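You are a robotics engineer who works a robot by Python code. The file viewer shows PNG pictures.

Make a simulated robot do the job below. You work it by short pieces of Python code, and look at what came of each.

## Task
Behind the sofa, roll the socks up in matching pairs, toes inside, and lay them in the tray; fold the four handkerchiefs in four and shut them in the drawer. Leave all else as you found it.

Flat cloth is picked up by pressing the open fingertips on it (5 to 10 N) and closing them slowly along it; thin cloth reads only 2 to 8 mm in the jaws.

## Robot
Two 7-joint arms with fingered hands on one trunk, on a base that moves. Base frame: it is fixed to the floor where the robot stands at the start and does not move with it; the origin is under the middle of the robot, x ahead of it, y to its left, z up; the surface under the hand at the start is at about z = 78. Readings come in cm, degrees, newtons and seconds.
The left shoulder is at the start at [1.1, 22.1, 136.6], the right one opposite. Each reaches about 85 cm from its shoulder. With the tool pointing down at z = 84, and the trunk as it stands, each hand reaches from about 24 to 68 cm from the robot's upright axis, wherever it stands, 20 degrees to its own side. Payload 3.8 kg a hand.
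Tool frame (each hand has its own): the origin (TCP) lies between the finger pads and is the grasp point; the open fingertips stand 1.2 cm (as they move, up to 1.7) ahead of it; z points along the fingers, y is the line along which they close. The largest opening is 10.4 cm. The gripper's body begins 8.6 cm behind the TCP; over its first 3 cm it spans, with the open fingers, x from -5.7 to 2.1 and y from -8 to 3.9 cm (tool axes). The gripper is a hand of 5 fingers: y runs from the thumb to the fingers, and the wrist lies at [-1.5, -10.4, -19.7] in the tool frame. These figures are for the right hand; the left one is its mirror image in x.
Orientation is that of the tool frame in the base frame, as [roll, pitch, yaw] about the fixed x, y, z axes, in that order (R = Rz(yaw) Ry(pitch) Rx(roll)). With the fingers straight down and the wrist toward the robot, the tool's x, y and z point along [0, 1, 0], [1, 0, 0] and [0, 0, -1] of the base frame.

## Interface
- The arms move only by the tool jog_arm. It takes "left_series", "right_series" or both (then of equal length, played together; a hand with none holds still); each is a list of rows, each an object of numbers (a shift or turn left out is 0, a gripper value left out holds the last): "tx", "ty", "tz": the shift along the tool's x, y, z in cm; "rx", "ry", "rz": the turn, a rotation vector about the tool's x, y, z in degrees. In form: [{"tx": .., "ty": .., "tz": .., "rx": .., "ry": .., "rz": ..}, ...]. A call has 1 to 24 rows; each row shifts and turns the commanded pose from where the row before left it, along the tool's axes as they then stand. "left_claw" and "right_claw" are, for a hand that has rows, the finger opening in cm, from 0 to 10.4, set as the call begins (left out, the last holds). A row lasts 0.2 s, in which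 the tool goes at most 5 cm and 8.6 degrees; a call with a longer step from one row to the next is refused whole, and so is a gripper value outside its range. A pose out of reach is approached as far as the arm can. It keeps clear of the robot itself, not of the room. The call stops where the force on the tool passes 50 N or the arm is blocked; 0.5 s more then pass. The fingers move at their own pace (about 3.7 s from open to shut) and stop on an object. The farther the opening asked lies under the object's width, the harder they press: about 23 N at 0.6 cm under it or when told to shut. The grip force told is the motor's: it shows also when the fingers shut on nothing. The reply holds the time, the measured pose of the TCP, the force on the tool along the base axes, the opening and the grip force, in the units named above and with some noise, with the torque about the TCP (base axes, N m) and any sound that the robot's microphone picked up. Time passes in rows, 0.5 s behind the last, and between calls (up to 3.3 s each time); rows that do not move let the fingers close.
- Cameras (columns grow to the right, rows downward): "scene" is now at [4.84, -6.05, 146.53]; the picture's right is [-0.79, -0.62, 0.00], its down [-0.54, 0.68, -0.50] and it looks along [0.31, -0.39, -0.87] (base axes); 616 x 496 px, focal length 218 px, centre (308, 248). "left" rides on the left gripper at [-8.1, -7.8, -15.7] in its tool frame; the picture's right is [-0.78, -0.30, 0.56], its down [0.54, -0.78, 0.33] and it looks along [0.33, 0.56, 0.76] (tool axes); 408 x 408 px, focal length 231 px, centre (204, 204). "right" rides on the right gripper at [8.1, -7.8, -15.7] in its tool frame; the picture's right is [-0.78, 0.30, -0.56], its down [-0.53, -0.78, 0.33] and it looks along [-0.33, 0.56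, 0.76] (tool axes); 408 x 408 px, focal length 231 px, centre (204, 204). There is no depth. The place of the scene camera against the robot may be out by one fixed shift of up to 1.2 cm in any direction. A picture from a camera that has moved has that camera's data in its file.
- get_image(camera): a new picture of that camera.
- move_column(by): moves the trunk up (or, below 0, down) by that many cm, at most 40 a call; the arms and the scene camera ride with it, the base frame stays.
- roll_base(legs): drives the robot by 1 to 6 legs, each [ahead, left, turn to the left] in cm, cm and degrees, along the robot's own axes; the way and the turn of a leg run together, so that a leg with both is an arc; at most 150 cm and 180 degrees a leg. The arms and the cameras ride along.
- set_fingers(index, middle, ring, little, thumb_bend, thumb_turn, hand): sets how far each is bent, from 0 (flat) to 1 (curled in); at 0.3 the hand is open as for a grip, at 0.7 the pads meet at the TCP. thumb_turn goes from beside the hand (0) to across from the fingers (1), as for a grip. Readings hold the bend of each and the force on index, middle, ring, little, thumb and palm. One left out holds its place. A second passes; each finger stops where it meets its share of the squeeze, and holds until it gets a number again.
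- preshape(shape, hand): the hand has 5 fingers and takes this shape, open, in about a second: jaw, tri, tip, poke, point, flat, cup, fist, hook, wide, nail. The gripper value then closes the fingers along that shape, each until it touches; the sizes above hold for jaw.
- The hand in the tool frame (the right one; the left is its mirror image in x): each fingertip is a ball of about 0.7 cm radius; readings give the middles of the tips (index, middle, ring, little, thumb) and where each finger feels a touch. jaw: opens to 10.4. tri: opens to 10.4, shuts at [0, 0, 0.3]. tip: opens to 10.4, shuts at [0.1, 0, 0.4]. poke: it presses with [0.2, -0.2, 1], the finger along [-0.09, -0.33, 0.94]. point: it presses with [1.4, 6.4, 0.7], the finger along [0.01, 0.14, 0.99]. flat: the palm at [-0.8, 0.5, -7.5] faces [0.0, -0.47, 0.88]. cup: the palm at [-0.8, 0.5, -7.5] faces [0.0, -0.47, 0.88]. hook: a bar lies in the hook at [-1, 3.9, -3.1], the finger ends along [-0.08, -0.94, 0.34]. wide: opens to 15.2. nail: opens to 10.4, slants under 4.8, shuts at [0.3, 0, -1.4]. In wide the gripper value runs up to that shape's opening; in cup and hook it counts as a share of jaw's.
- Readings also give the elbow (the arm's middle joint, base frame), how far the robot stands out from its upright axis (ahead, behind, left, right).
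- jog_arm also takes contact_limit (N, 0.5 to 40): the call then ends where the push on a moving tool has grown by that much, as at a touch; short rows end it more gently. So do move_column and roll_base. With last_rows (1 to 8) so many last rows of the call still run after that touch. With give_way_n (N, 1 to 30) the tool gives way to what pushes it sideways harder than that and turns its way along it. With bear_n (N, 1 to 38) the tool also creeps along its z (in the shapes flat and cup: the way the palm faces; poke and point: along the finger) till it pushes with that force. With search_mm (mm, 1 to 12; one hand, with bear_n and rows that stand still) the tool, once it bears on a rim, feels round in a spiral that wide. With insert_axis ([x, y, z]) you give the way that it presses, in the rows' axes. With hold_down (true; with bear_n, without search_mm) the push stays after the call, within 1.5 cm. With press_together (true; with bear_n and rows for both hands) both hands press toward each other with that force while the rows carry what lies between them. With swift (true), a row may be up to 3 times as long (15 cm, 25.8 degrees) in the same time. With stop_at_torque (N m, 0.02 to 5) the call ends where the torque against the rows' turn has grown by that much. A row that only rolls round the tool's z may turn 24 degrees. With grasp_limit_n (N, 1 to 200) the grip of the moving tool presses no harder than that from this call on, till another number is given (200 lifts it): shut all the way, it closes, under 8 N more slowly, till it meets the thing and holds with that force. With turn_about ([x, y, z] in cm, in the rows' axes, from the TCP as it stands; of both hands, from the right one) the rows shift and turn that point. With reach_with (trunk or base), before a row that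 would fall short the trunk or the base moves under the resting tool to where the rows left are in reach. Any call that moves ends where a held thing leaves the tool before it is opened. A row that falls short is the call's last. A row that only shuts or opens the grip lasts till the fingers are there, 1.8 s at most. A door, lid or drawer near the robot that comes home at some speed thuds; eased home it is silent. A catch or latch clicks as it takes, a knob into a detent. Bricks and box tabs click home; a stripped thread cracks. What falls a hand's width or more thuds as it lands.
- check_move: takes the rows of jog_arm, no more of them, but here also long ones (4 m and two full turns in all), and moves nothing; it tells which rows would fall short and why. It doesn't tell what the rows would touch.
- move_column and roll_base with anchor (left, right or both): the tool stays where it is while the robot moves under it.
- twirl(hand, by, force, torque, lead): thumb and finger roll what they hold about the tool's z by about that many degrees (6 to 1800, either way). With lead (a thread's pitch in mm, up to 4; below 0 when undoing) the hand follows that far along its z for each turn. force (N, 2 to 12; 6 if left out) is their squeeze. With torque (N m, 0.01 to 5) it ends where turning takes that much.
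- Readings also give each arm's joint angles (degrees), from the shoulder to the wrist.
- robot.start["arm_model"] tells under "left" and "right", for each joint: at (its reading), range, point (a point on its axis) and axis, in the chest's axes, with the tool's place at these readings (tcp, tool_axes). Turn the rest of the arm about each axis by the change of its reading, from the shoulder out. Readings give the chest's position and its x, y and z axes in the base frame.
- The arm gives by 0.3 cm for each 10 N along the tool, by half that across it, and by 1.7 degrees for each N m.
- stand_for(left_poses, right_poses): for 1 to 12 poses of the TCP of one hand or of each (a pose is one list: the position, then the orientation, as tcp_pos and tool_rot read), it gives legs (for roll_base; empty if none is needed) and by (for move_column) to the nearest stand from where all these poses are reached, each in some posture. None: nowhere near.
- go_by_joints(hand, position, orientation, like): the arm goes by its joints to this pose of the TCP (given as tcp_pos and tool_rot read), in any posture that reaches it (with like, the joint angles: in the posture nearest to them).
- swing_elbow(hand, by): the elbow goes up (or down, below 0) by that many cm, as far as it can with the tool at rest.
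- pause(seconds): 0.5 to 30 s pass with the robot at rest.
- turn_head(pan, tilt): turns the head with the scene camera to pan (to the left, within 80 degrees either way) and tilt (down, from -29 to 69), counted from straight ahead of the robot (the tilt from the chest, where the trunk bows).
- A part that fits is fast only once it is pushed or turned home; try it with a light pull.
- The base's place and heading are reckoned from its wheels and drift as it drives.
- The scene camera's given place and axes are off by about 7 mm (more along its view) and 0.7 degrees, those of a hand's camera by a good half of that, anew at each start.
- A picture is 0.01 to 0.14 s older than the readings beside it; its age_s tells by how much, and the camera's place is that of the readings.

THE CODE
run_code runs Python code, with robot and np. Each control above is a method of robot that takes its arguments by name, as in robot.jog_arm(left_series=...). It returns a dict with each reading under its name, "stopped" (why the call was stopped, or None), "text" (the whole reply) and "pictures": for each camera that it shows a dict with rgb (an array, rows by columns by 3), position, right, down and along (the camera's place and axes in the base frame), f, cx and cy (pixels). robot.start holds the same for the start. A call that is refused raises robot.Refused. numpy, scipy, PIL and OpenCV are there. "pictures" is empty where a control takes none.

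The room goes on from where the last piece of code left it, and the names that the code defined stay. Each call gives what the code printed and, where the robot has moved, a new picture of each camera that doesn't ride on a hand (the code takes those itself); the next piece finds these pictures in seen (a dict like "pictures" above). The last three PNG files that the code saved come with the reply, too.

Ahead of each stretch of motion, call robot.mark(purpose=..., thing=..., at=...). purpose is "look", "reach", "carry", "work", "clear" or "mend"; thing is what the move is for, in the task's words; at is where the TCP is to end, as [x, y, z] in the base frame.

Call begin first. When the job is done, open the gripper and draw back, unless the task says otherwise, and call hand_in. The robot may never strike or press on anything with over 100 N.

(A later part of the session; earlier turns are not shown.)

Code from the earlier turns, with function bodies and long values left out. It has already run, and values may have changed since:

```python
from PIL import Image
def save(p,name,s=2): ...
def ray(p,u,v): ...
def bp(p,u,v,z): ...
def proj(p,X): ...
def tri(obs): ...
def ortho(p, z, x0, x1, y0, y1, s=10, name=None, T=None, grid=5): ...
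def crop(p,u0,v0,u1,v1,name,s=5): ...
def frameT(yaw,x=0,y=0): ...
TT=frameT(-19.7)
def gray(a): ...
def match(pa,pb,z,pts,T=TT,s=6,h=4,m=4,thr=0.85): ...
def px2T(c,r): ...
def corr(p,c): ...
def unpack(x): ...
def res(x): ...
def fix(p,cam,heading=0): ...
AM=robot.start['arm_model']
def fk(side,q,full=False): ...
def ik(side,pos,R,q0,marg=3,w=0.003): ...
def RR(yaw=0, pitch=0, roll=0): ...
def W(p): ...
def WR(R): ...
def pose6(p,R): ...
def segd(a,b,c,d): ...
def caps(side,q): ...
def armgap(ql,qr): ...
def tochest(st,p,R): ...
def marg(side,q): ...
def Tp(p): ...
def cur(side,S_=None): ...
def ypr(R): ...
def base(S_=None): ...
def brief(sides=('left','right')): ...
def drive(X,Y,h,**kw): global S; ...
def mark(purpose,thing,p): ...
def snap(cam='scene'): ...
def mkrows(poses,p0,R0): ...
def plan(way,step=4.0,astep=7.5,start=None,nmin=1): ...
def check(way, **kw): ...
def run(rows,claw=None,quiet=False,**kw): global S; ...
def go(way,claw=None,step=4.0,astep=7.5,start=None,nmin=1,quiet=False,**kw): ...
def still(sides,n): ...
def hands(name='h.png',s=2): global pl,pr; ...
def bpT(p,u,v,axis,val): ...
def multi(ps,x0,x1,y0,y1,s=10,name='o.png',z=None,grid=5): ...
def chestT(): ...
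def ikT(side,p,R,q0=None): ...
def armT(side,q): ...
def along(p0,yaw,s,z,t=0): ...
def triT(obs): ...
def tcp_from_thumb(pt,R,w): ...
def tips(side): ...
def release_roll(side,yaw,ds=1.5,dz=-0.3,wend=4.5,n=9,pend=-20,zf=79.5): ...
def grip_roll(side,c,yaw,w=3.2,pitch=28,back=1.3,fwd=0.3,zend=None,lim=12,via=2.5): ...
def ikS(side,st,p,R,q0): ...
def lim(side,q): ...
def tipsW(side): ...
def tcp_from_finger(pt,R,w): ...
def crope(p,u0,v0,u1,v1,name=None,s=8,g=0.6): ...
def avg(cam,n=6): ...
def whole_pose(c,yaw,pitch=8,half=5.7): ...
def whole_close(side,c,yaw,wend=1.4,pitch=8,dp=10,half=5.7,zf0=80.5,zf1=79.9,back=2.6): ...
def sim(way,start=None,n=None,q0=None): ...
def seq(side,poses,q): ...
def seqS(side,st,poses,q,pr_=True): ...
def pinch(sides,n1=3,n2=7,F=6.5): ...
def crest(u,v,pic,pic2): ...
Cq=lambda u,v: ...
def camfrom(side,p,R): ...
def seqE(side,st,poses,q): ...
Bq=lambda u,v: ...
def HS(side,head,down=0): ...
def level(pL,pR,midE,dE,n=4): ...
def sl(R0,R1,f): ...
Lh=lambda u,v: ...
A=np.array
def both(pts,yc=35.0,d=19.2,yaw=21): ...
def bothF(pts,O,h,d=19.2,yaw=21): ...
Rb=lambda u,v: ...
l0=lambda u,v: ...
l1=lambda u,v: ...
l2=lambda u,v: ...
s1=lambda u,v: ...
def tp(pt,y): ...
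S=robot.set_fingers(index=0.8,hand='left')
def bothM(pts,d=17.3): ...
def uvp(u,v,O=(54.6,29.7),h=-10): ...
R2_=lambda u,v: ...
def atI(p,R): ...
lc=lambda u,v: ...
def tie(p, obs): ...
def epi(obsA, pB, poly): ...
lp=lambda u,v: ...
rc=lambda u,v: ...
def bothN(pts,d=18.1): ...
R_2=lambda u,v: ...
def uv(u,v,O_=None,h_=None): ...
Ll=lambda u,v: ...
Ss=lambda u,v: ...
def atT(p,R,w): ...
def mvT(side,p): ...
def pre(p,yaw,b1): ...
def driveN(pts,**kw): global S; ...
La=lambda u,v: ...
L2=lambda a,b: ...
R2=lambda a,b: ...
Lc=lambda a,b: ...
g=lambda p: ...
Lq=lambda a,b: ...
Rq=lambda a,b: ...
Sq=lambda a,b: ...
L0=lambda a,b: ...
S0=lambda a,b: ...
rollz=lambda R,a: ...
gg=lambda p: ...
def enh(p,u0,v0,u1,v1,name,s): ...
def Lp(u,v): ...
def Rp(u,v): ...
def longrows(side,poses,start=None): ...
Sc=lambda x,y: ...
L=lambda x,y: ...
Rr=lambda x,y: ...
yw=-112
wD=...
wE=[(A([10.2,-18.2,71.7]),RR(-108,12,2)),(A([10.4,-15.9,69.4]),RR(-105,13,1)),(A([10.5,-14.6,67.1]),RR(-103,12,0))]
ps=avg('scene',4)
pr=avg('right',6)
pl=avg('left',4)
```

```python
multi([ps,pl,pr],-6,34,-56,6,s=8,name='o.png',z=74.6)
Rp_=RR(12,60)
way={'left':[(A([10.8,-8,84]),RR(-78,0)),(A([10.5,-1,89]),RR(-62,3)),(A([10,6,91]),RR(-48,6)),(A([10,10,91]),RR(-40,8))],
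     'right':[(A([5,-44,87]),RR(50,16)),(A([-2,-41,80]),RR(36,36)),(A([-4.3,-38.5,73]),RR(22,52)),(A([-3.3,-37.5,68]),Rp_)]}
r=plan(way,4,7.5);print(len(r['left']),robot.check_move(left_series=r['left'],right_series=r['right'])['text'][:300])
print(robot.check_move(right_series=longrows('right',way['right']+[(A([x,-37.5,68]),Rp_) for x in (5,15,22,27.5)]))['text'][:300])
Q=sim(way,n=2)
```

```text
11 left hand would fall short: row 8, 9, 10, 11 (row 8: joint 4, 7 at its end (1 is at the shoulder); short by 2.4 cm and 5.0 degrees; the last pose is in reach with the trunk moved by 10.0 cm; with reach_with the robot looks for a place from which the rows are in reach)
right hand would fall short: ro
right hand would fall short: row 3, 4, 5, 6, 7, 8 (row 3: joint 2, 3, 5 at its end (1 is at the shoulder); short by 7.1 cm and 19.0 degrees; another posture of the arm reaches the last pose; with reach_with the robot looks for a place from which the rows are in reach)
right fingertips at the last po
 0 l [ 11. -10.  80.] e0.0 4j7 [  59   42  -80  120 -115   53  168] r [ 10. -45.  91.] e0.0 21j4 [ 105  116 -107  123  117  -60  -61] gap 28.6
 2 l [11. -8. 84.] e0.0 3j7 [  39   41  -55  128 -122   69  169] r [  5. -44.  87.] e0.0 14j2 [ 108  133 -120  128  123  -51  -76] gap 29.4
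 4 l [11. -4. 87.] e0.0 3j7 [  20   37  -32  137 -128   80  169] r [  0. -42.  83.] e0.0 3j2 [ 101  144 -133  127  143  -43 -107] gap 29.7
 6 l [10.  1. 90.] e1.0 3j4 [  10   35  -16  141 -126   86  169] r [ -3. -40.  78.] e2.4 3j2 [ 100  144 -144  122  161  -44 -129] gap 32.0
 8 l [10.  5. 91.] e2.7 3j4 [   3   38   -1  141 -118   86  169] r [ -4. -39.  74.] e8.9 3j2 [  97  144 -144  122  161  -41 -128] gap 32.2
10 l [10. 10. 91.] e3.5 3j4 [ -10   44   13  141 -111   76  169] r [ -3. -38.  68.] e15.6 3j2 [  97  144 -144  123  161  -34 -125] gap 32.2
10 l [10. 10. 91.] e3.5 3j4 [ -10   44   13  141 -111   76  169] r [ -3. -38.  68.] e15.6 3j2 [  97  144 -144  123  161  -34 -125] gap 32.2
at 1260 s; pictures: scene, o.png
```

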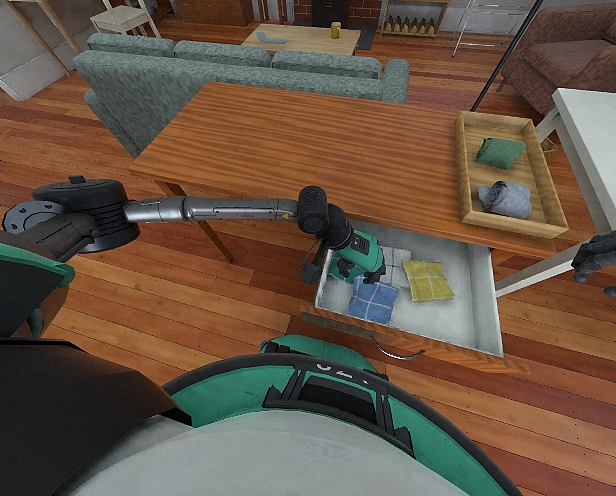

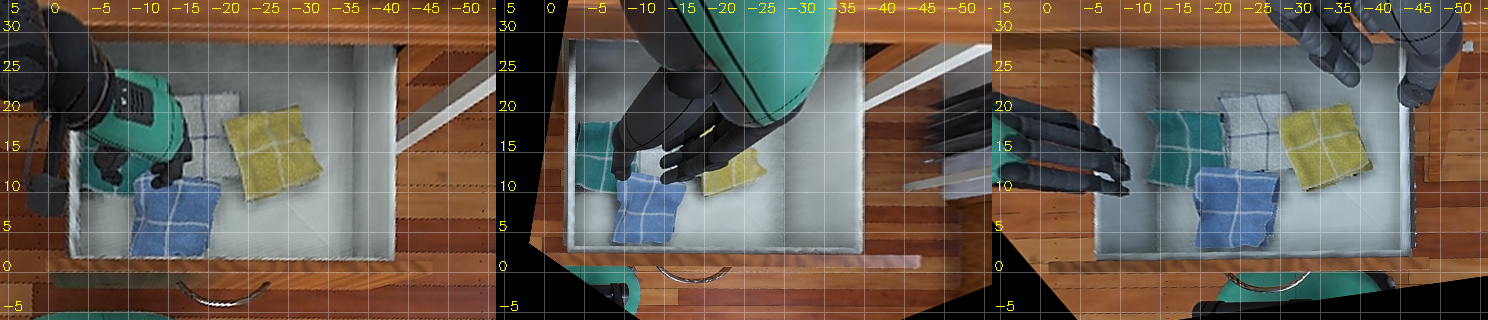

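```python
def ok(side,poses):
    t=robot.check_move(**{side+'_series':longrows(side,poses)})['text'];return t.split('\n')[0][:150]
push=lambda Y,R:[(A([x,Y,68]),R) for x in (5,15,22,27.5)]
C={
 'a':[(A([14,-38,89]),RR(35,8)),(A([10,-33,83]),RR(15,25)),(A([1,-33,79]),RR(10,42)),(A([-4.3,-34.5,74]),RR(10,52)),(A([-3.3,-35,68]),RR(10,58))]+push(-35,RR(10,58)),
 'b':[(A([12,-44,87]),RR(35,10)),(A([6,-42,81]),RR(12,25)),(A([-1,-41,78]),RR(5,40)),(A([-4.3,-40,73]),RR(5,52)),(A([-3.3,-40,68]),RR(5,58))]+push(-40,RR(5,58)),
 'c':[(A([13,-42,86]),RR(45,20)),(A([9,-39,81]),RR(25,42)),(A([0,-38,78.5]),RR(15,52)),(A([-4.3,-37.5,74]),RR(12,56)),(A([-3.3,-37.5,68]),RR(12,58))]+push(-37.5,RR(12,58)),
 'd':[(A([8,-46,85]),RR(60,10)),(A([-2,-45,78]),RR(55,20)),(A([-5,-43,70]),RR(50,35)),(A([-4,-41,68]),RR(45,48))]+push(-41,RR(45,48)),
 'e':[(A([10,-50,85]),RR(40,10)),(A([2,-50,78]),RR(15,25)),(A([-4,-46,71]),RR(5,42)),(A([-3.3,-43,68]),RR(5,55))]+push(-43,RR(5,55)),
 'f':[(A([16,-36,88]),RR(42,18)),(A([14,-30,82]),RR(18,42)),(A([3,-31,79]),RR(12,54)),(A([-4.3,-33.5,75]),RR(12,56)),(A([-3.3,-35,68]),RR(12,58))]+push(-35,RR(12,58)),
}
for k,v in C.items(): print(k,ok('right',v))
for k,v in {'1':[(A([14,-8,86]),RR(-88,0)),(A([20,-2,90]),RR(-80,0))],'2':[(A([15,-9,85]),RR(-80,0)),(A([22,0,90]),RR(-65,5))],'3':[(A([11,-10,86]),RR(-90,0))],'4':[(A([15,-7,85]),RR(-85,8)),(A([20,2,89]),RR(-70,15))]}.items(): print(k,ok('left',v))
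```

```text
a right hand would fall short: row 2, 3 (row 2: joint 4 at its end (1 is at the shoulder); short by 3.9 cm and 12.0 degrees; another posture of the arm 
b every row is in reach
c right hand would fall short: row 2, 3, 4, 5, 6, 7, 8, 9 (row 2: joint 3 at its end (1 is at the shoulder); short by 2.1 cm and 8.0 degrees; another po
d right hand would fall short: row 3, 4, 5, 6, 7, 8 (row 3: joint 2, 3 at its end (1 is at the shoulder); short by 3.5 cm and 6.0 degrees; another postu
e right hand would fall short: row 3, 4, 5, 6, 7, 8 (row 3: joint 2, 5 at its end (1 is at the shoulder); short by 8.6 cm and 17.0 degrees; another post
f every row is in reach
1 every row is in reach
2 every row is in reach
3 every row is in reach
4 every row is in reach
at 1260 s; pictures: scene
```

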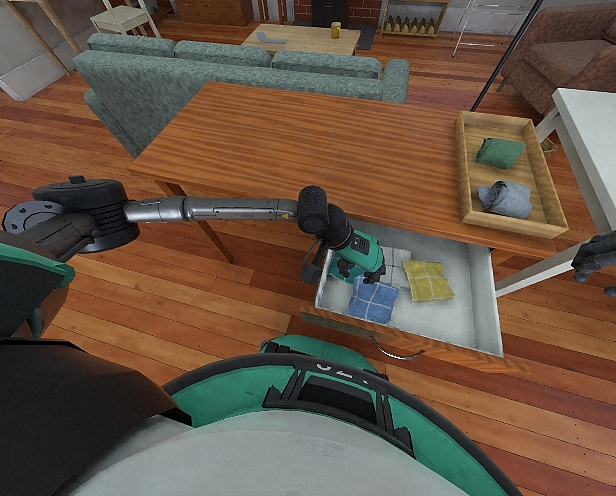

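```python
Rp_=RR(5,58)
wayR=[(A([12,-44,87.5]),RR(35,10)),(A([6,-42,82]),RR(12,25)),(A([-1.2,-41,79]),RR(5,40)),(A([-4.5,-40,73.5]),RR(5,52)),(A([-3.5,-40,68]),Rp_)]
wayL=[(A([13,-9,83.5]),RR(-86,4)),(A([16,-5.5,87]),RR(-81,9)),(A([18.3,-1.5,89]),RR(-75,13)),(A([19.5,1,89.8]),RR(-72,14)),(A([20,2,90]),RR(-70,15))]
way={'left':wayL,'right':wayR}
r=plan(way,3.5,7);print(len(r['left']),robot.check_move(left_series=r['left'],right_series=r['right'])['text'][:300])
print(ok('right',wayR+push(-40,Rp_)))
Q=sim(way,n=1)
print(AM['right']['range'])
```

```text
14 every row is in reach
left fingertips at the last pose, as now bent (base frame): [[19.0, -7.2, 90.2], [20.7, -7.2, 90.2], [22.3, -7.2, 90.7], [23.9, -7.0, 91.8], [19.5, -2.7, 89.1]]
right fingertips at the last pose, as now bent (base frame): [[-15.3, -36.2, 69.4], [-15.7, -37.9, 69.4], [-16.5, -39
every row is in reach
 0 l [ 11. -11.  80.] e0.0 10j7 [  59   41  -80  117 -111   52  162] r [ 12. -45.  92.] e0.0 23j4 [ 105  110 -104  121  113  -59  -53] gap 28.6
 1 l [ 12. -10.  81.] e0.0 10j7 [  60   43  -79  118 -109   52  162] r [ 12. -45.  90.] e0.0 20j4 [ 104  113 -107  124  111  -51  -49] gap 28.2
 2 l [ 12. -10.  82.] e0.0 11j7 [  61   44  -78  119 -107   52  161] r [ 12. -44.  89.] e0.0 17j4 [ 102  117 -110  127  109  -43  -46] gap 28.0
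 3 l [13. -9. 84.] e0.0 12j7 [  61   46  -76  120 -105   52  160] r [ 12. -44.  87.] e0.0 15j4 [ 101  119 -114  129  105  -34  -41] gap 28.1
 4 l [14. -8. 85.] e0.0 13j7 [  61   48  -75  120 -103   51  159] r [ 11. -43.  86.] e0.0 11j4 [  99  123 -119  133  100  -24  -38] gap 28.5
 5 l [15. -7. 85.] e0.0 14j7 [  61   50  -73  121 -101   50  158] r [ 10. -43.  84.] e0.0 8j4 [  97  128 -125  136   93  -13  -35] gap 29.4
 6 l [15. -6. 86.] e0.0 15j7 [ 61  52 -72 121 -98  49 157] r [  8. -42.  83.] e0.0 6j4 [  88  128 -129  138   98    4  -41] gap 30.8
 7 l [16. -5. 87.] e0.0 17j7 [ 61  55 -70 121 -95  47 155] r [  5. -42.  82.] e0.0 6j4 [  85  129 -138  138   85   18  -33] gap 32.2
 8 l [17. -3. 88.] e0.0 19j7 [ 60  59 -68 121 -92  45 153] r [  2. -41.  80.] e0.0 3j3 [  74  120 -144  135   79   44  -30] gap 32.2
 9 l [18. -1. 89.] e0.0 21j7 [ 59  62 -66 121 -88  43 151] r [ -1. -41.  79.] e0.0 3j3 [  57  100 -144  129   84   76  -33] gap 32.2
10 l [19.  0. 90.] e0.0 23j7 [ 59  65 -65 121 -85  43 149] r [ -4. -40.  76.] e0.0 4j3 [  45   79 -143  116   88  100  -35] gap 32.2
11 l [20.  1. 90.] e0.0 23j4 [ 58  67 -64 121 -83  42 148] r [ -4. -40.  72.] e0.0 3j6 [  35   65 -138  102   92  112  -32] gap 32.2
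12 l [20.  2. 90.] e0.0 23j4 [ 58  68 -64 121 -83  40 148] r [ -4. -40.  68.] e0.0 3j6 [  23   59 -124   88   92  112  -27] gap 32.2
12 l [20.  2. 90.] e0.0 23j4 [ 58  68 -64 121 -83  40 148] r [ -4. -40.  68.] e0.0 3j6 [  23   59 -124   88   92  112  -27] gap 32.2
[[-66.0, 170.0], [-23.0, 147.0], [-147.0, 147.0], [2.0, 144.0], [-164.0, 164.0], [-115.0, 115.0], [-172.0, 172.0]]
at 1260 s; pictures: scene
```

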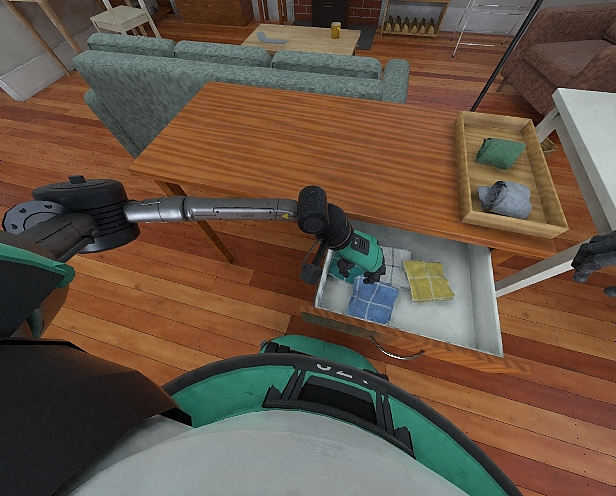

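```python
V={
 'f':[(A([16,-36,88]),RR(42,18)),(A([14,-30,82]),RR(18,42)),(A([3,-31,79]),RR(12,54)),(A([-4.3,-33.5,75]),RR(12,56)),(A([-3.5,-35,68]),RR(12,58))],
 'g':[(A([13,-40,86.5]),RR(40,8)),(A([8,-36,81]),RR(20,20)),(A([-1.5,-35,78.5]),RR(15,32)),(A([-4.8,-35,73.5]),RR(15,42)),(A([-3.7,-35,68]),RR(15,48))],
 'h':[(A([13,-42,86]),RR(40,6)),(A([7,-38,80.5]),RR(18,16)),(A([-2,-36.5,78]),RR(12,28)),(A([-5,-36,73]),RR(12,40)),(A([-3.7,-36,68]),RR(12,48))],
}
for k,v in V.items():
    print(k,ok('right',v+[(A([10,v[-1][0][1],67.7]),RR(12,54)),(A([27.5,v[-1][0][1],67.5]),RR(12,58))]))
    r=plan({'right':v},3.5,7);print(len(r['right']),robot.check_move(right_series=r['right'])['text'].split('\n')[0][:200])
    Q=sim({'right':v},n=2)
```

```text
f every row is in reach
17 every row is in reach
 0 r [ 14. -43.  92.] e0.0 22j4 [ 105  107 -105  122  114  -56  -52] gap 26.5
 2 r [ 16. -38.  89.] e0.0 16j4 [ 102  107 -113  128  111  -34  -46] gap 21.6
 4 r [ 16. -34.  87.] e0.0 11j4 [  94  106 -120  133   98   -8  -34] gap 17.7
 6 r [ 15. -31.  84.] e0.0 8j4 [  78   98 -122  136  112   26  -51] gap 13.9
 8 r [ 14. -30.  82.] e0.0 11j4 [  70   86 -129  133  104   56  -47] gap 12.2
10 r [  6. -31.  80.] e0.0 11j3 [  57   78 -136  128   91   82  -45] gap 14.1
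12 r [ -2. -32.  77.] e0.0 7j3 [  44   69 -140  118   84  102  -45] gap 19.4
14 r [ -4. -34.  72.] e0.0 4j6 [  35   60 -138  102   87  111  -39] gap 23.3
15 r [ -3. -35.  68.] e0.0 3j6 [  30   54 -133   90   91  112  -33] gap 24.8
g every row is in reach
13 every row is in reach
 0 r [ 13. -44.  91.] e0.0 21j4 [ 104  109 -105  123  112  -56  -51] gap 27.0
 2 r [ 13. -40.  87.] e0.0 14j4 [ 100  111 -113  130  101  -36  -37] gap 23.1
 4 r [ 11. -38.  83.] e0.0 6j4 [ 106  119 -133  138   67  -19  -10] gap 19.6
 6 r [  6. -36.  80.] e0.2 3j3 [  94  121 -144  141  -59  -13  108] gap 18.4
 8 r [ -1. -35.  79.] e0.0 3j3 [  62  104 -144  137  -96  -56  139] gap 20.9
10 r [ -5. -35.  72.] e0.0 6j3 [  42   72 -141  112  -93  -94  142] gap 23.9
11 r [ -4. -35.  68.] e0.0 10j3 [  36   62 -137  100  -90 -100  146] gap 24.5
h every row is in reach
13 every row is in reach
 0 r [ 13. -45.  91.] e0.0 23j4 [ 104  108 -105  121  112  -57  -52] gap 27.6
 2 r [ 13. -42.  86.] e0.0 17j4 [ 100  111 -113  127  103  -37  -39] gap 24.6
 4 r [ 11. -40.  83.] e0.0 8j4 [ 101  118 -128  136   72  -20  -12] gap 21.7
 6 r [  6. -38.  80.] e0.3 3j3 [  99  129 -144  141   -6   -8   55] gap 20.5
 8 r [ -2. -37.  78.] e0.0 3j3 [  63  108 -144  138   87   52  -42] gap 22.3
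10 r [ -5. -36.  72.] e0.0 6j3 [  41   73 -141  114   89   94  -38] gap 24.7
11 r [ -4. -36.  68.] e0.0 11j3 [  35   62 -136  100   92  102  -33] gap 25.3
at 1260 s; pictures: scene
```

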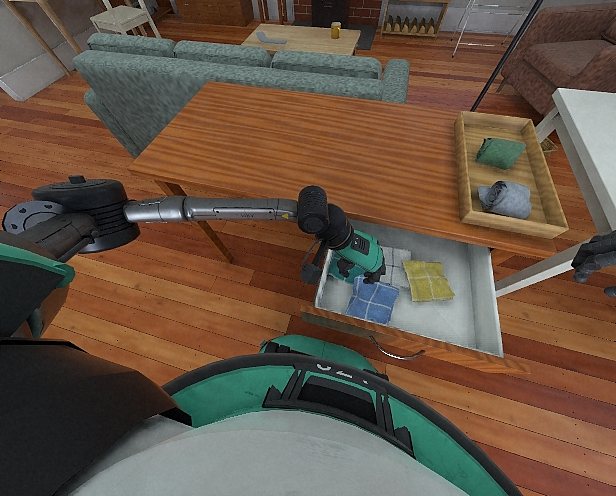

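```python
Rp_=RR(13,50)
wayR=[(A([16,-37,88]),RR(42,18)),(A([13.5,-32,82]),RR(20,38)),(A([3,-32.5,79.3]),RR(14,46)),(A([-4.6,-34,75]),RR(13,48)),(A([-3.8,-35,67.3]),Rp_)]
wayL=[(A([14,-8,85]),RR(-84,6)),(A([18,-2,88.7]),RR(-76,12)),(A([19.5,1,89.8]),RR(-72,14)),(A([19.9,1.8,90]),RR(-70.5,14.8)),(A([20,2,90]),RR(-70,15))]
way={'left':wayL,'right':wayR}
r=plan(way,3.5,7);t=robot.check_move(left_series=r['left'],right_series=r['right'])['text'].split('\n')[0];print(len(r['left']),t)
t2=ok('right',wayR+[(A([x,-35,67.3]),Rp_) for x in (5,15,22,27.5)]);print(t2)
if t.startswith('every') and t2.startswith('every'):
    mark('reach','drawer',(-2.2,-35,67.3))
    run(r)
    hands();print(tips('right').round(1))
```

```text
17 every row is in reach
every row is in reach
t 1264.2 stopped: None base [-23.   -8.2   0.3] chest [-22.1  -8.2 116.6] bow 7.2
  left [20.02  1.89 90.04] ypr [-70.  15.  -0.] F [-0.9 -0.5  0.3] w 3.11 g 0.0 ff [0.1, 0.0, 0.0, 0.0, 0.0, 0.0] q [57, 68, -63, 121, -83, 40, 148]
  right [ -3.7  -35.    67.26] ypr [13.2 50.3  0.2] F [ 0.3 -0.1  0.1] w 2.41 g 0.1 ff [0.0, 0.0, 0.0, 0.0, 0.1, 0.1] q [21, 62, -119, 96, 85, 97, -33]
  ! left joints allow a turn about the tool's z of: [330.0, -10.0]
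  ! right joints allow a turn about the tool's z of: [140.0, -120.0]
[[ -2.3 -34.1  68.5]
 [ -2.  -35.7  68.4]
 [ -1.9 -37.5  68.7]
 [ -2.2 -39.2  69.7]
 [ -4.7 -35.2  65.5]]
at 1264 s; pictures: scene, h.png
```

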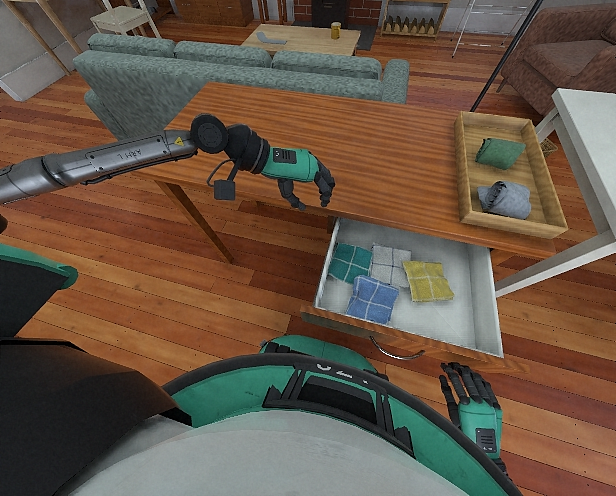

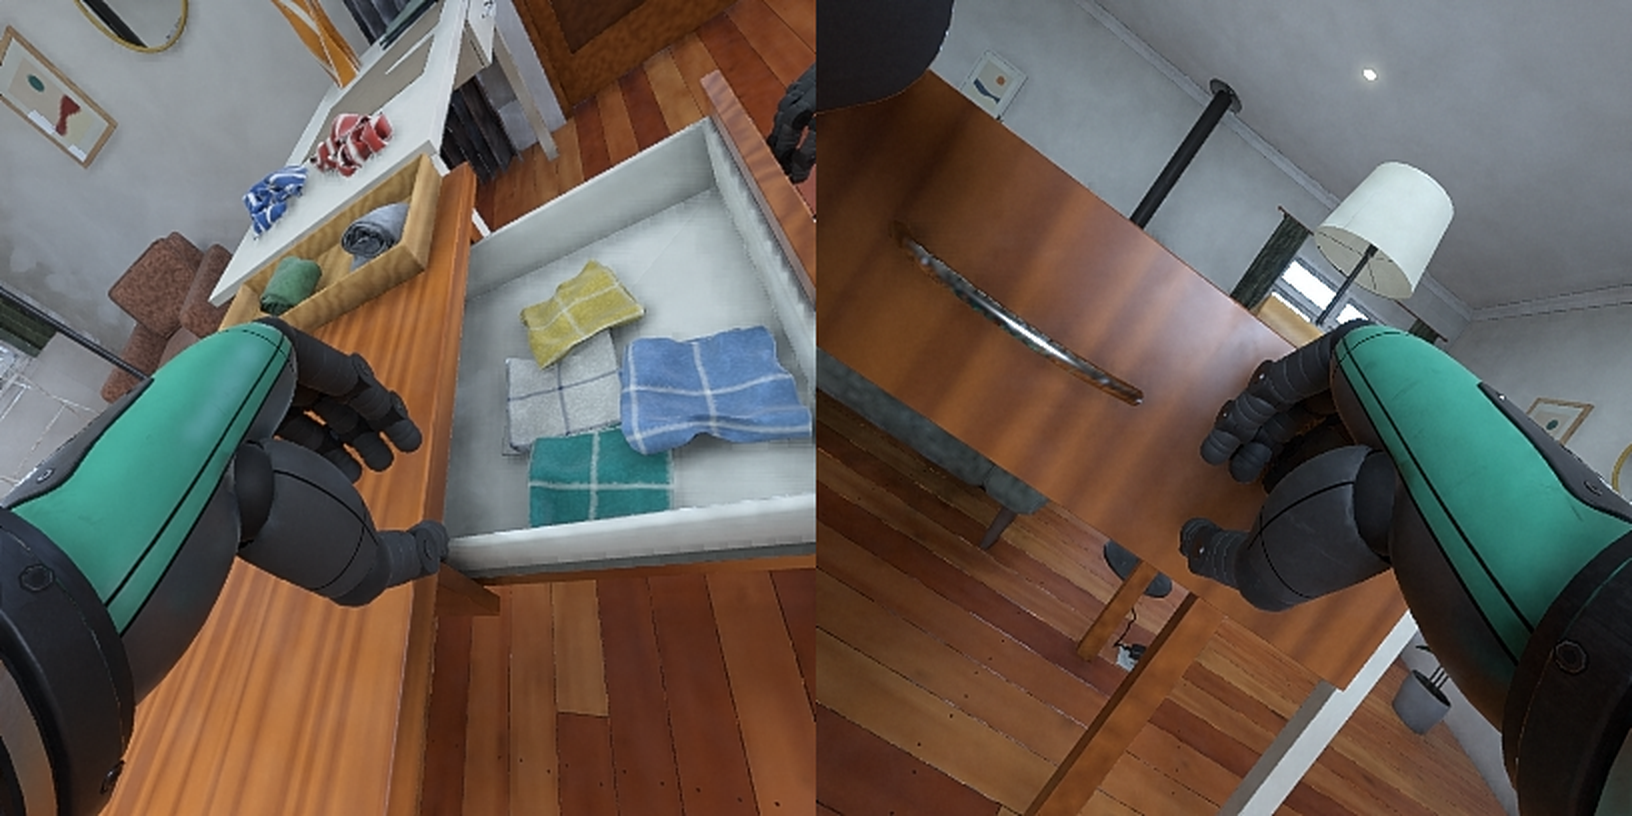

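```python
ps=avg('scene',8);pl=avg('left',8)
enh(pl,240,120,408,275,'l.png',7)
multi([ps,pl],0,32,-45,-1,s=19,name='o.png',z=65.0)
```

```text
at 1264 s; pictures: l.png, o.png
```

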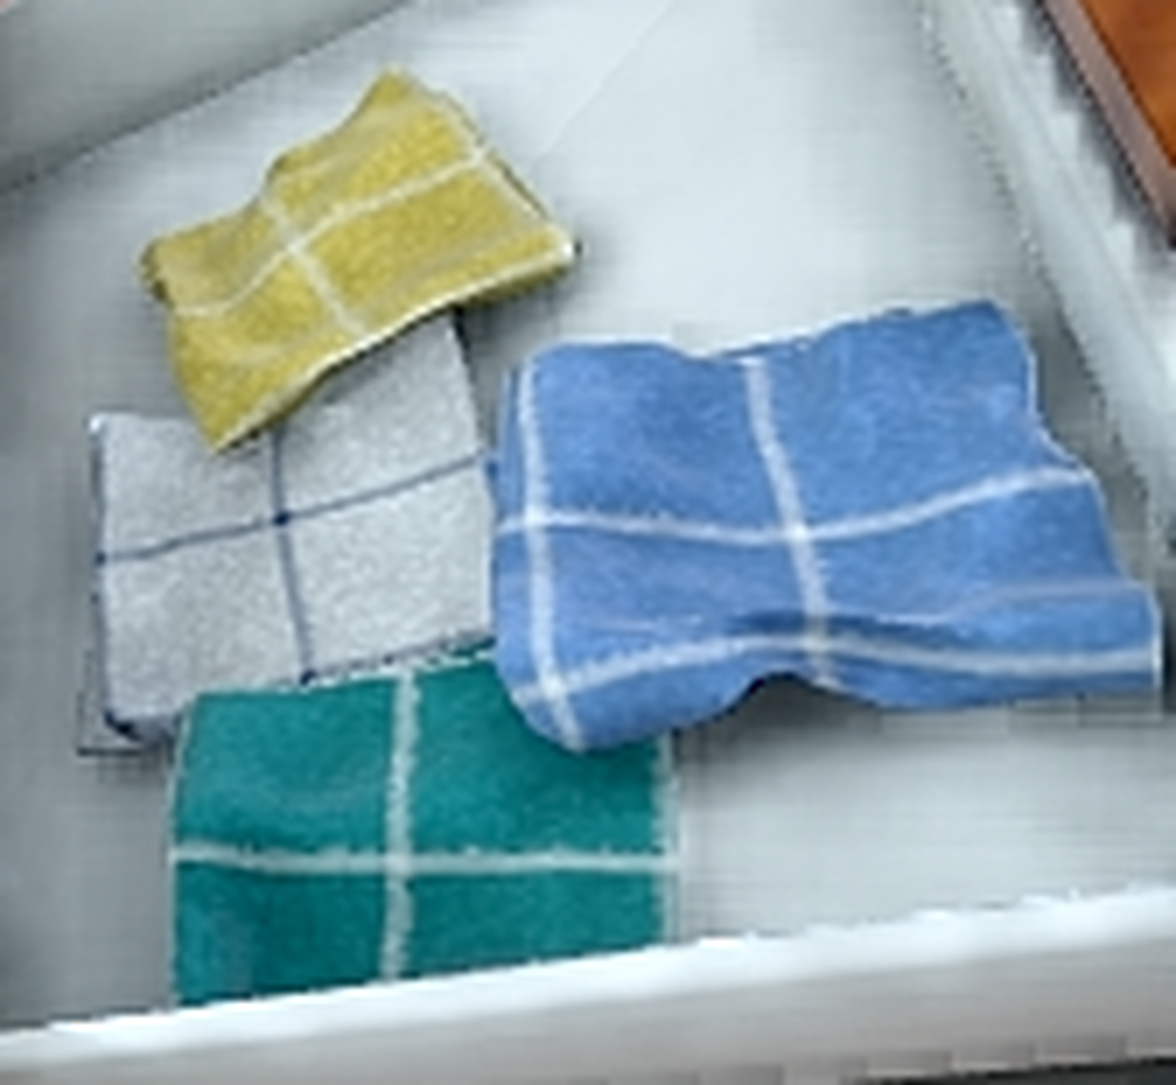

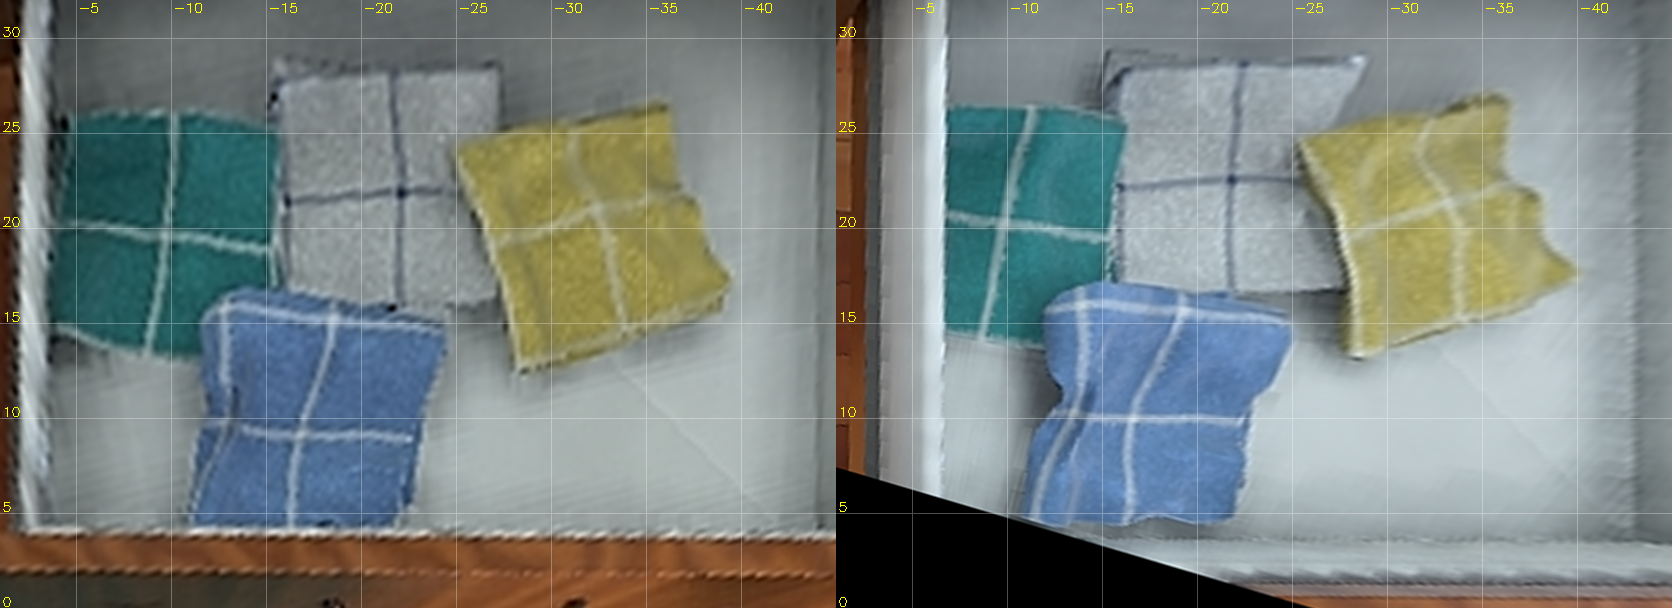

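```python
L=lambda x,y:(pl,240+x/7-.43,120+y/7-.43)
def So(px,py):
    X=32-py/19;Y=-1-px/19;u,v=proj(ps,W([X,Y,65.0]));return (ps,u,v)
for n,a,b in [('blue centre',(797,535),(298,435)),('blue fold x',(815,645),(222,428)),('blue fold corner',(552,693),(225,308)),('blue 6/fold',(537,520),(333,313)),('teal centre',(398,860),(165,235)),('white centre',(283,518),(402,192)),('yellow centre',(297,247),(598,210)),('yellow far-left',(217,450),(458,150)),('yellow right',(392,72),(730,280)),('yellow near-left',(572,248),(520,368))]:
    print(n,triT([L(*a),So(*b)]))
```

```text
blue centre (array([  9.75, -17.03,  64.12]), np.float64(2.6))
blue fold x (array([  9.85, -12.89,  65.47]), np.float64(4.0))
blue fold corner (array([ 15.53, -12.81,  66.33]), np.float64(1.8))
blue 6/fold (array([ 15.31, -18.4 ,  65.96]), np.float64(1.0))
teal centre (array([19.98, -9.8 , 65.03]), np.float64(2.0))
white centre (array([ 22.61, -22.46,  64.22]), np.float64(1.3))
yellow centre (array([ 20.87, -32.26,  65.75]), np.float64(1.2))
yellow far-left (array([ 24.2 , -25.08,  65.33]), np.float64(1.1))
yellow right (array([ 17.23, -39.22,  65.53]), np.float64(0.8))
yellow near-left (array([ 13.04, -28.59,  64.83]), np.float64(1.8))
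at 1264 s; pictures: none, as the robot has not moved
```

```python
mark('work','drawer',(25.8,-35,67.3))
P0_,R0_=cur('right');xs=np.cumsum([0.8,0.7,0.6,0.7,1.0,1.4,1.7,1.9,2,2,2,2,2,1.9,1.7,1.4,1.1,0.8,0.6])+P0_[0];print(xs[-1])
run({'right':mkrows([(A([x,-35,67.3]),Rp_) for x in xs],P0_,R0_)})
f=(TT[:3,:3].T@S['right_force']);print(f)
if not S['stopped'] and abs(f[0])<10:
    go({'right':[(A([27.6,-35,67.3]),Rp_)]},step=0.3,contact_limit=6)
hands()
```

```text
22.60362071986799
t 1268.5 stopped: None base [-23.   -8.2   0.3] chest [-22.1  -8.2 116.6] bow 7.2
  right [ 22.47 -35.07  67.22] ypr [13.1 49.6 -0.3] F [-2.4  0.3 -0.5] w 2.43 g 0.1 ff [0.0, 2.9, 0.0, 0.0, 0.0, 0.0] q [44, 58, -108, 86, 98, 66, -25]
  ! right joints allow a turn about the tool's z of: [100.0, -120.0]
[-2.44203998  0.29400803 -0.5       ]
t 1271.8 stopped: stopped in row 14 (right hand): the force on the tool changed by as much as was asked; the commanded pose now lies on the row's line, as far along as the tool got base [-23.   -8.2   0.3] chest [-22.1  -8.2 116.6] bow 7.2
  right [ 25.73 -35.1   67.35] ypr [13.  50.3 -0.3] F [-2.2  0.6 -0.5] w 2.39 g 0.0 ff [0.1, 2.8, 0.0, 0.1, 0.0, 0.0] q [45, 55, -106, 82, 98, 63, -23]
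  ! right joints allow a turn about the tool's z of: [160.0, -130.0]
  ! heard: click
  ! stopped in row 14 (right hand): the force on the tool changed by as much as was asked; the commanded pose now lies on the row's line, as far along as the tool got
at 1272 s; pictures: scene, h.png
```

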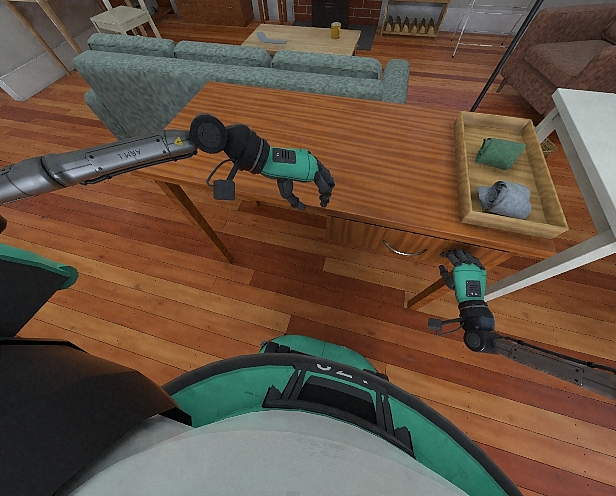

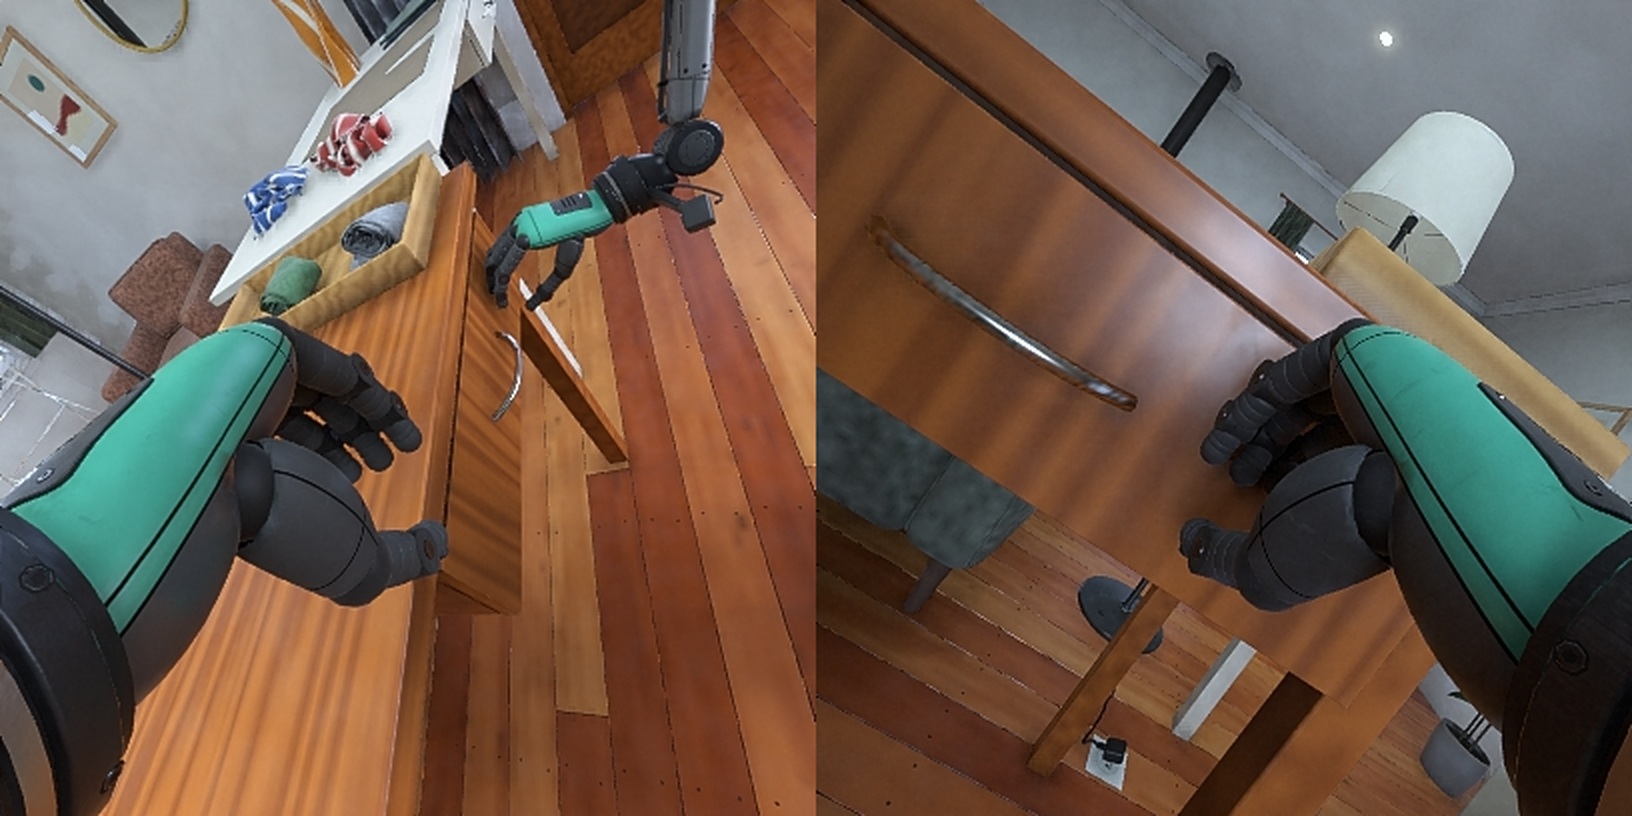

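```python
way={'right':[(A([21,-35.3,67.6]),Rp_),(A([12,-37,70]),RR(13,46))],'left':[(A([18.7,2.3,89.6]),RR(-70,15)),(A([16,3,88.5]),RR(-70,14))]}
r=plan(way,2.5,6);t=robot.check_move(left_series=r['left'],right_series=r['right'])['text'].split('\n')[0];print(t)
if t.startswith('every'):
    mark('clear','drawer',(12,-37,70))
    run(r,claw={'left':7,'right':7})
ps=avg('scene',6);hands();pl=avg('left',6)
enh(ps,440,100,580,245,'s.png',7);enh(pl,105,40,235,170,'l.png',8)
```

```text
every row is in reach
t 1273.5 stopped: None base [-23.   -8.2   0.3] chest [-22.1  -8.2 116.6] bow 7.2
  right [ 12.04 -37.01  70.05] ypr [12.6 45.9  0.3] F [ 0.8 -0.2 -0.1] w 7.0 g 0.2 ff [0.0, 0.0, 0.0, 0.0, 0.1, 0.1] q [38, 72, -111, 104, 94, 71, -29]
  left [15.97  2.96 88.55] ypr [-70.   14.   -0.2] F [-0.7 -0.4  0.1] w 6.95 g 0.0 ff [0.0, 0.0, 0.0, 0.0, 0.1, 0.1] q [53, 74, -64, 128, -85, 36, 149]
  ! left joints allow a turn about the tool's z of: [270.0, -10.0]
  ! right joints allow a turn about the tool's z of: [100.0, -110.0]
at 1274 s; pictures: scene, h.png, s.png, l.png
```

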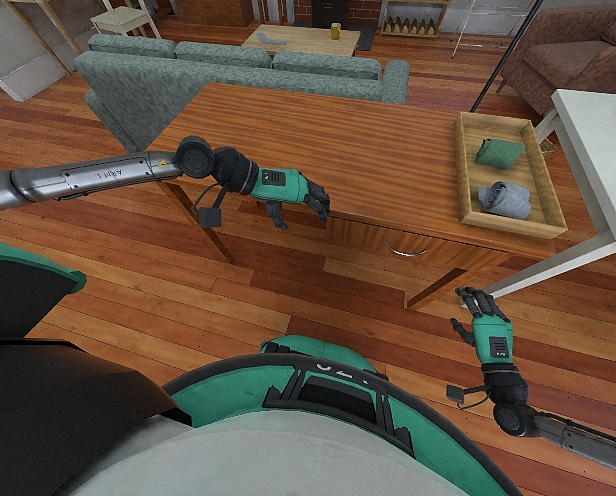

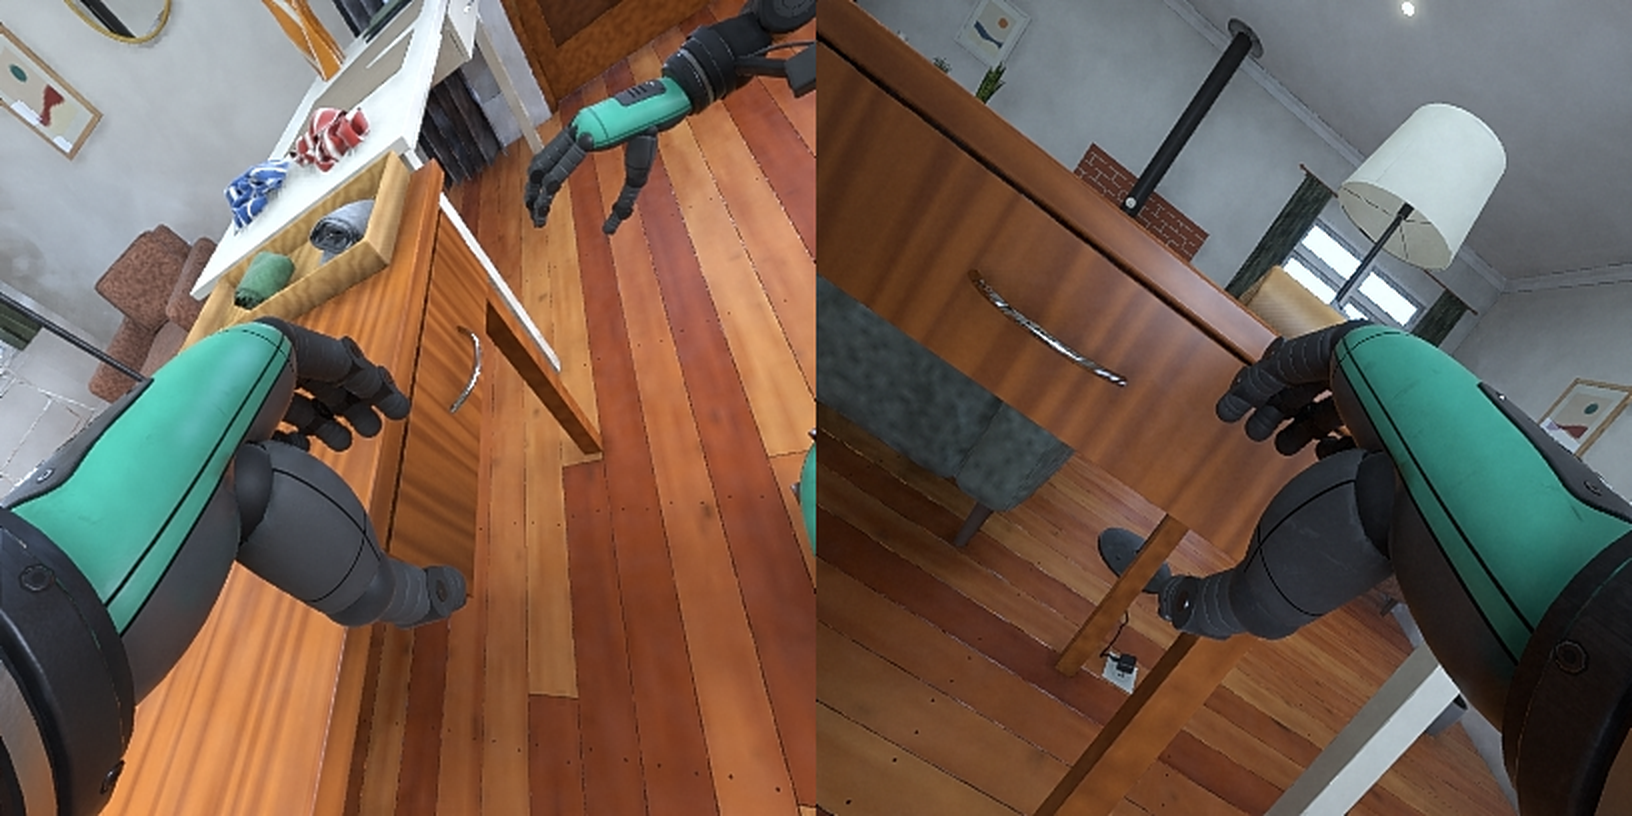

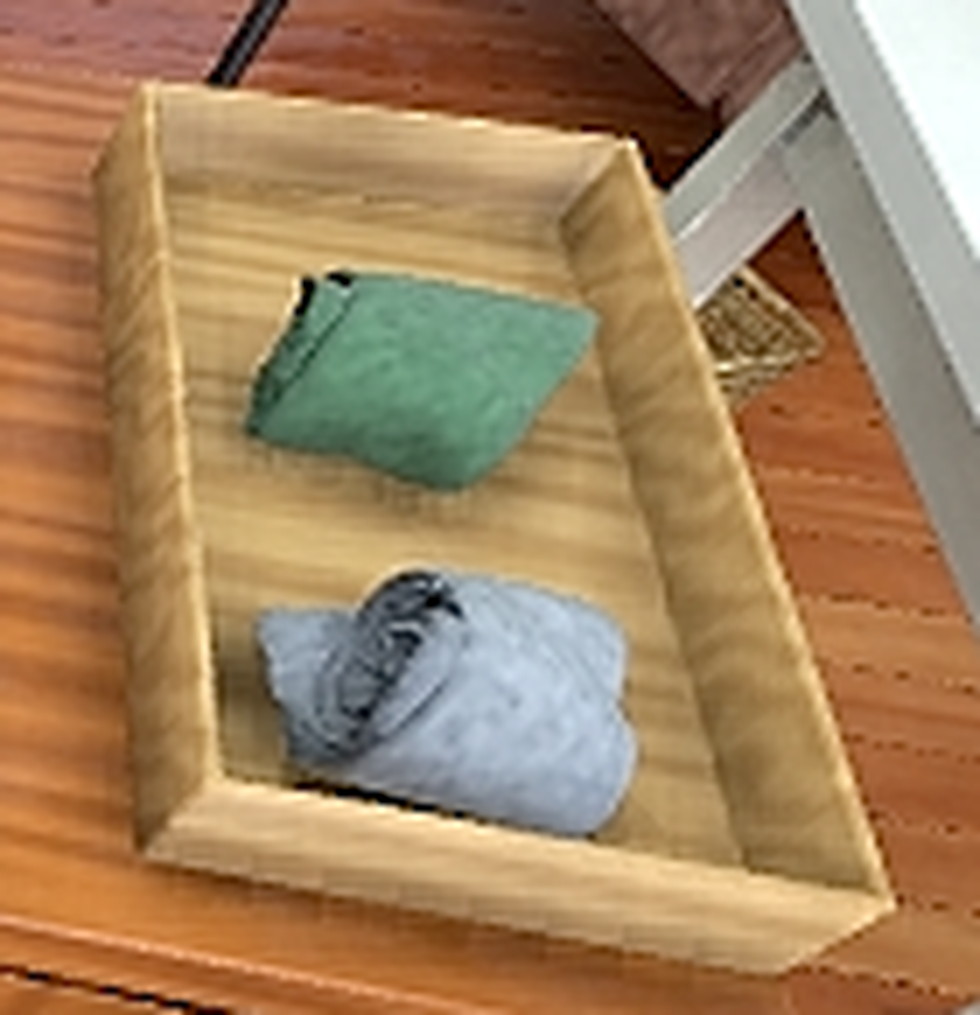

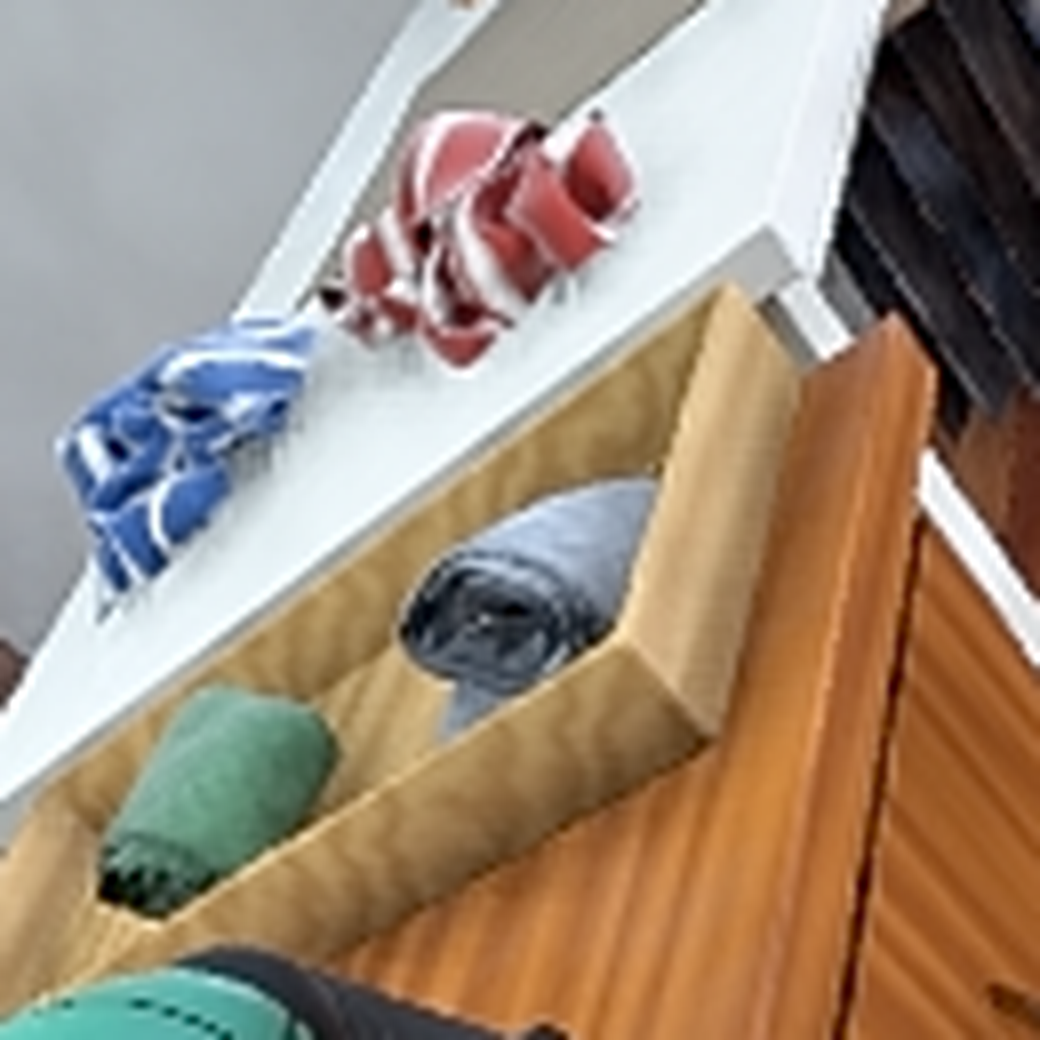

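```python
p0=robot.start['pictures']['scene']
try: p0f=fix(dict(p0),'scene',0.0)
except Exception as e: print(e);p0f=p0
im=Image.fromarray(np.hstack([p0['rgb'],np.clip(ps['rgb'],0,255)]).astype('uint8'));im.resize((int(im.width*1.4),int(im.height*1.4)),Image.LANCZOS).save('c.png')
multi([p0f,ps],15,90,-65,15,s=9,name='o.png',z=81.5,grid=10)
print('handle ends',triT([(pl,461/2,328/2),(pr,(1124-816)/2,382/2)]),triT([(pl,453/2,411/2),(pr,(975-816)/2,275/2)]))
```

```text
handle ends (array([ 28.16, -29.89,  68.2 ]), np.float64(0.1)) (array([ 28.2 , -17.29,  68.28]), np.float64(0.7))
at 1274 s; pictures: c.png, o.png
```

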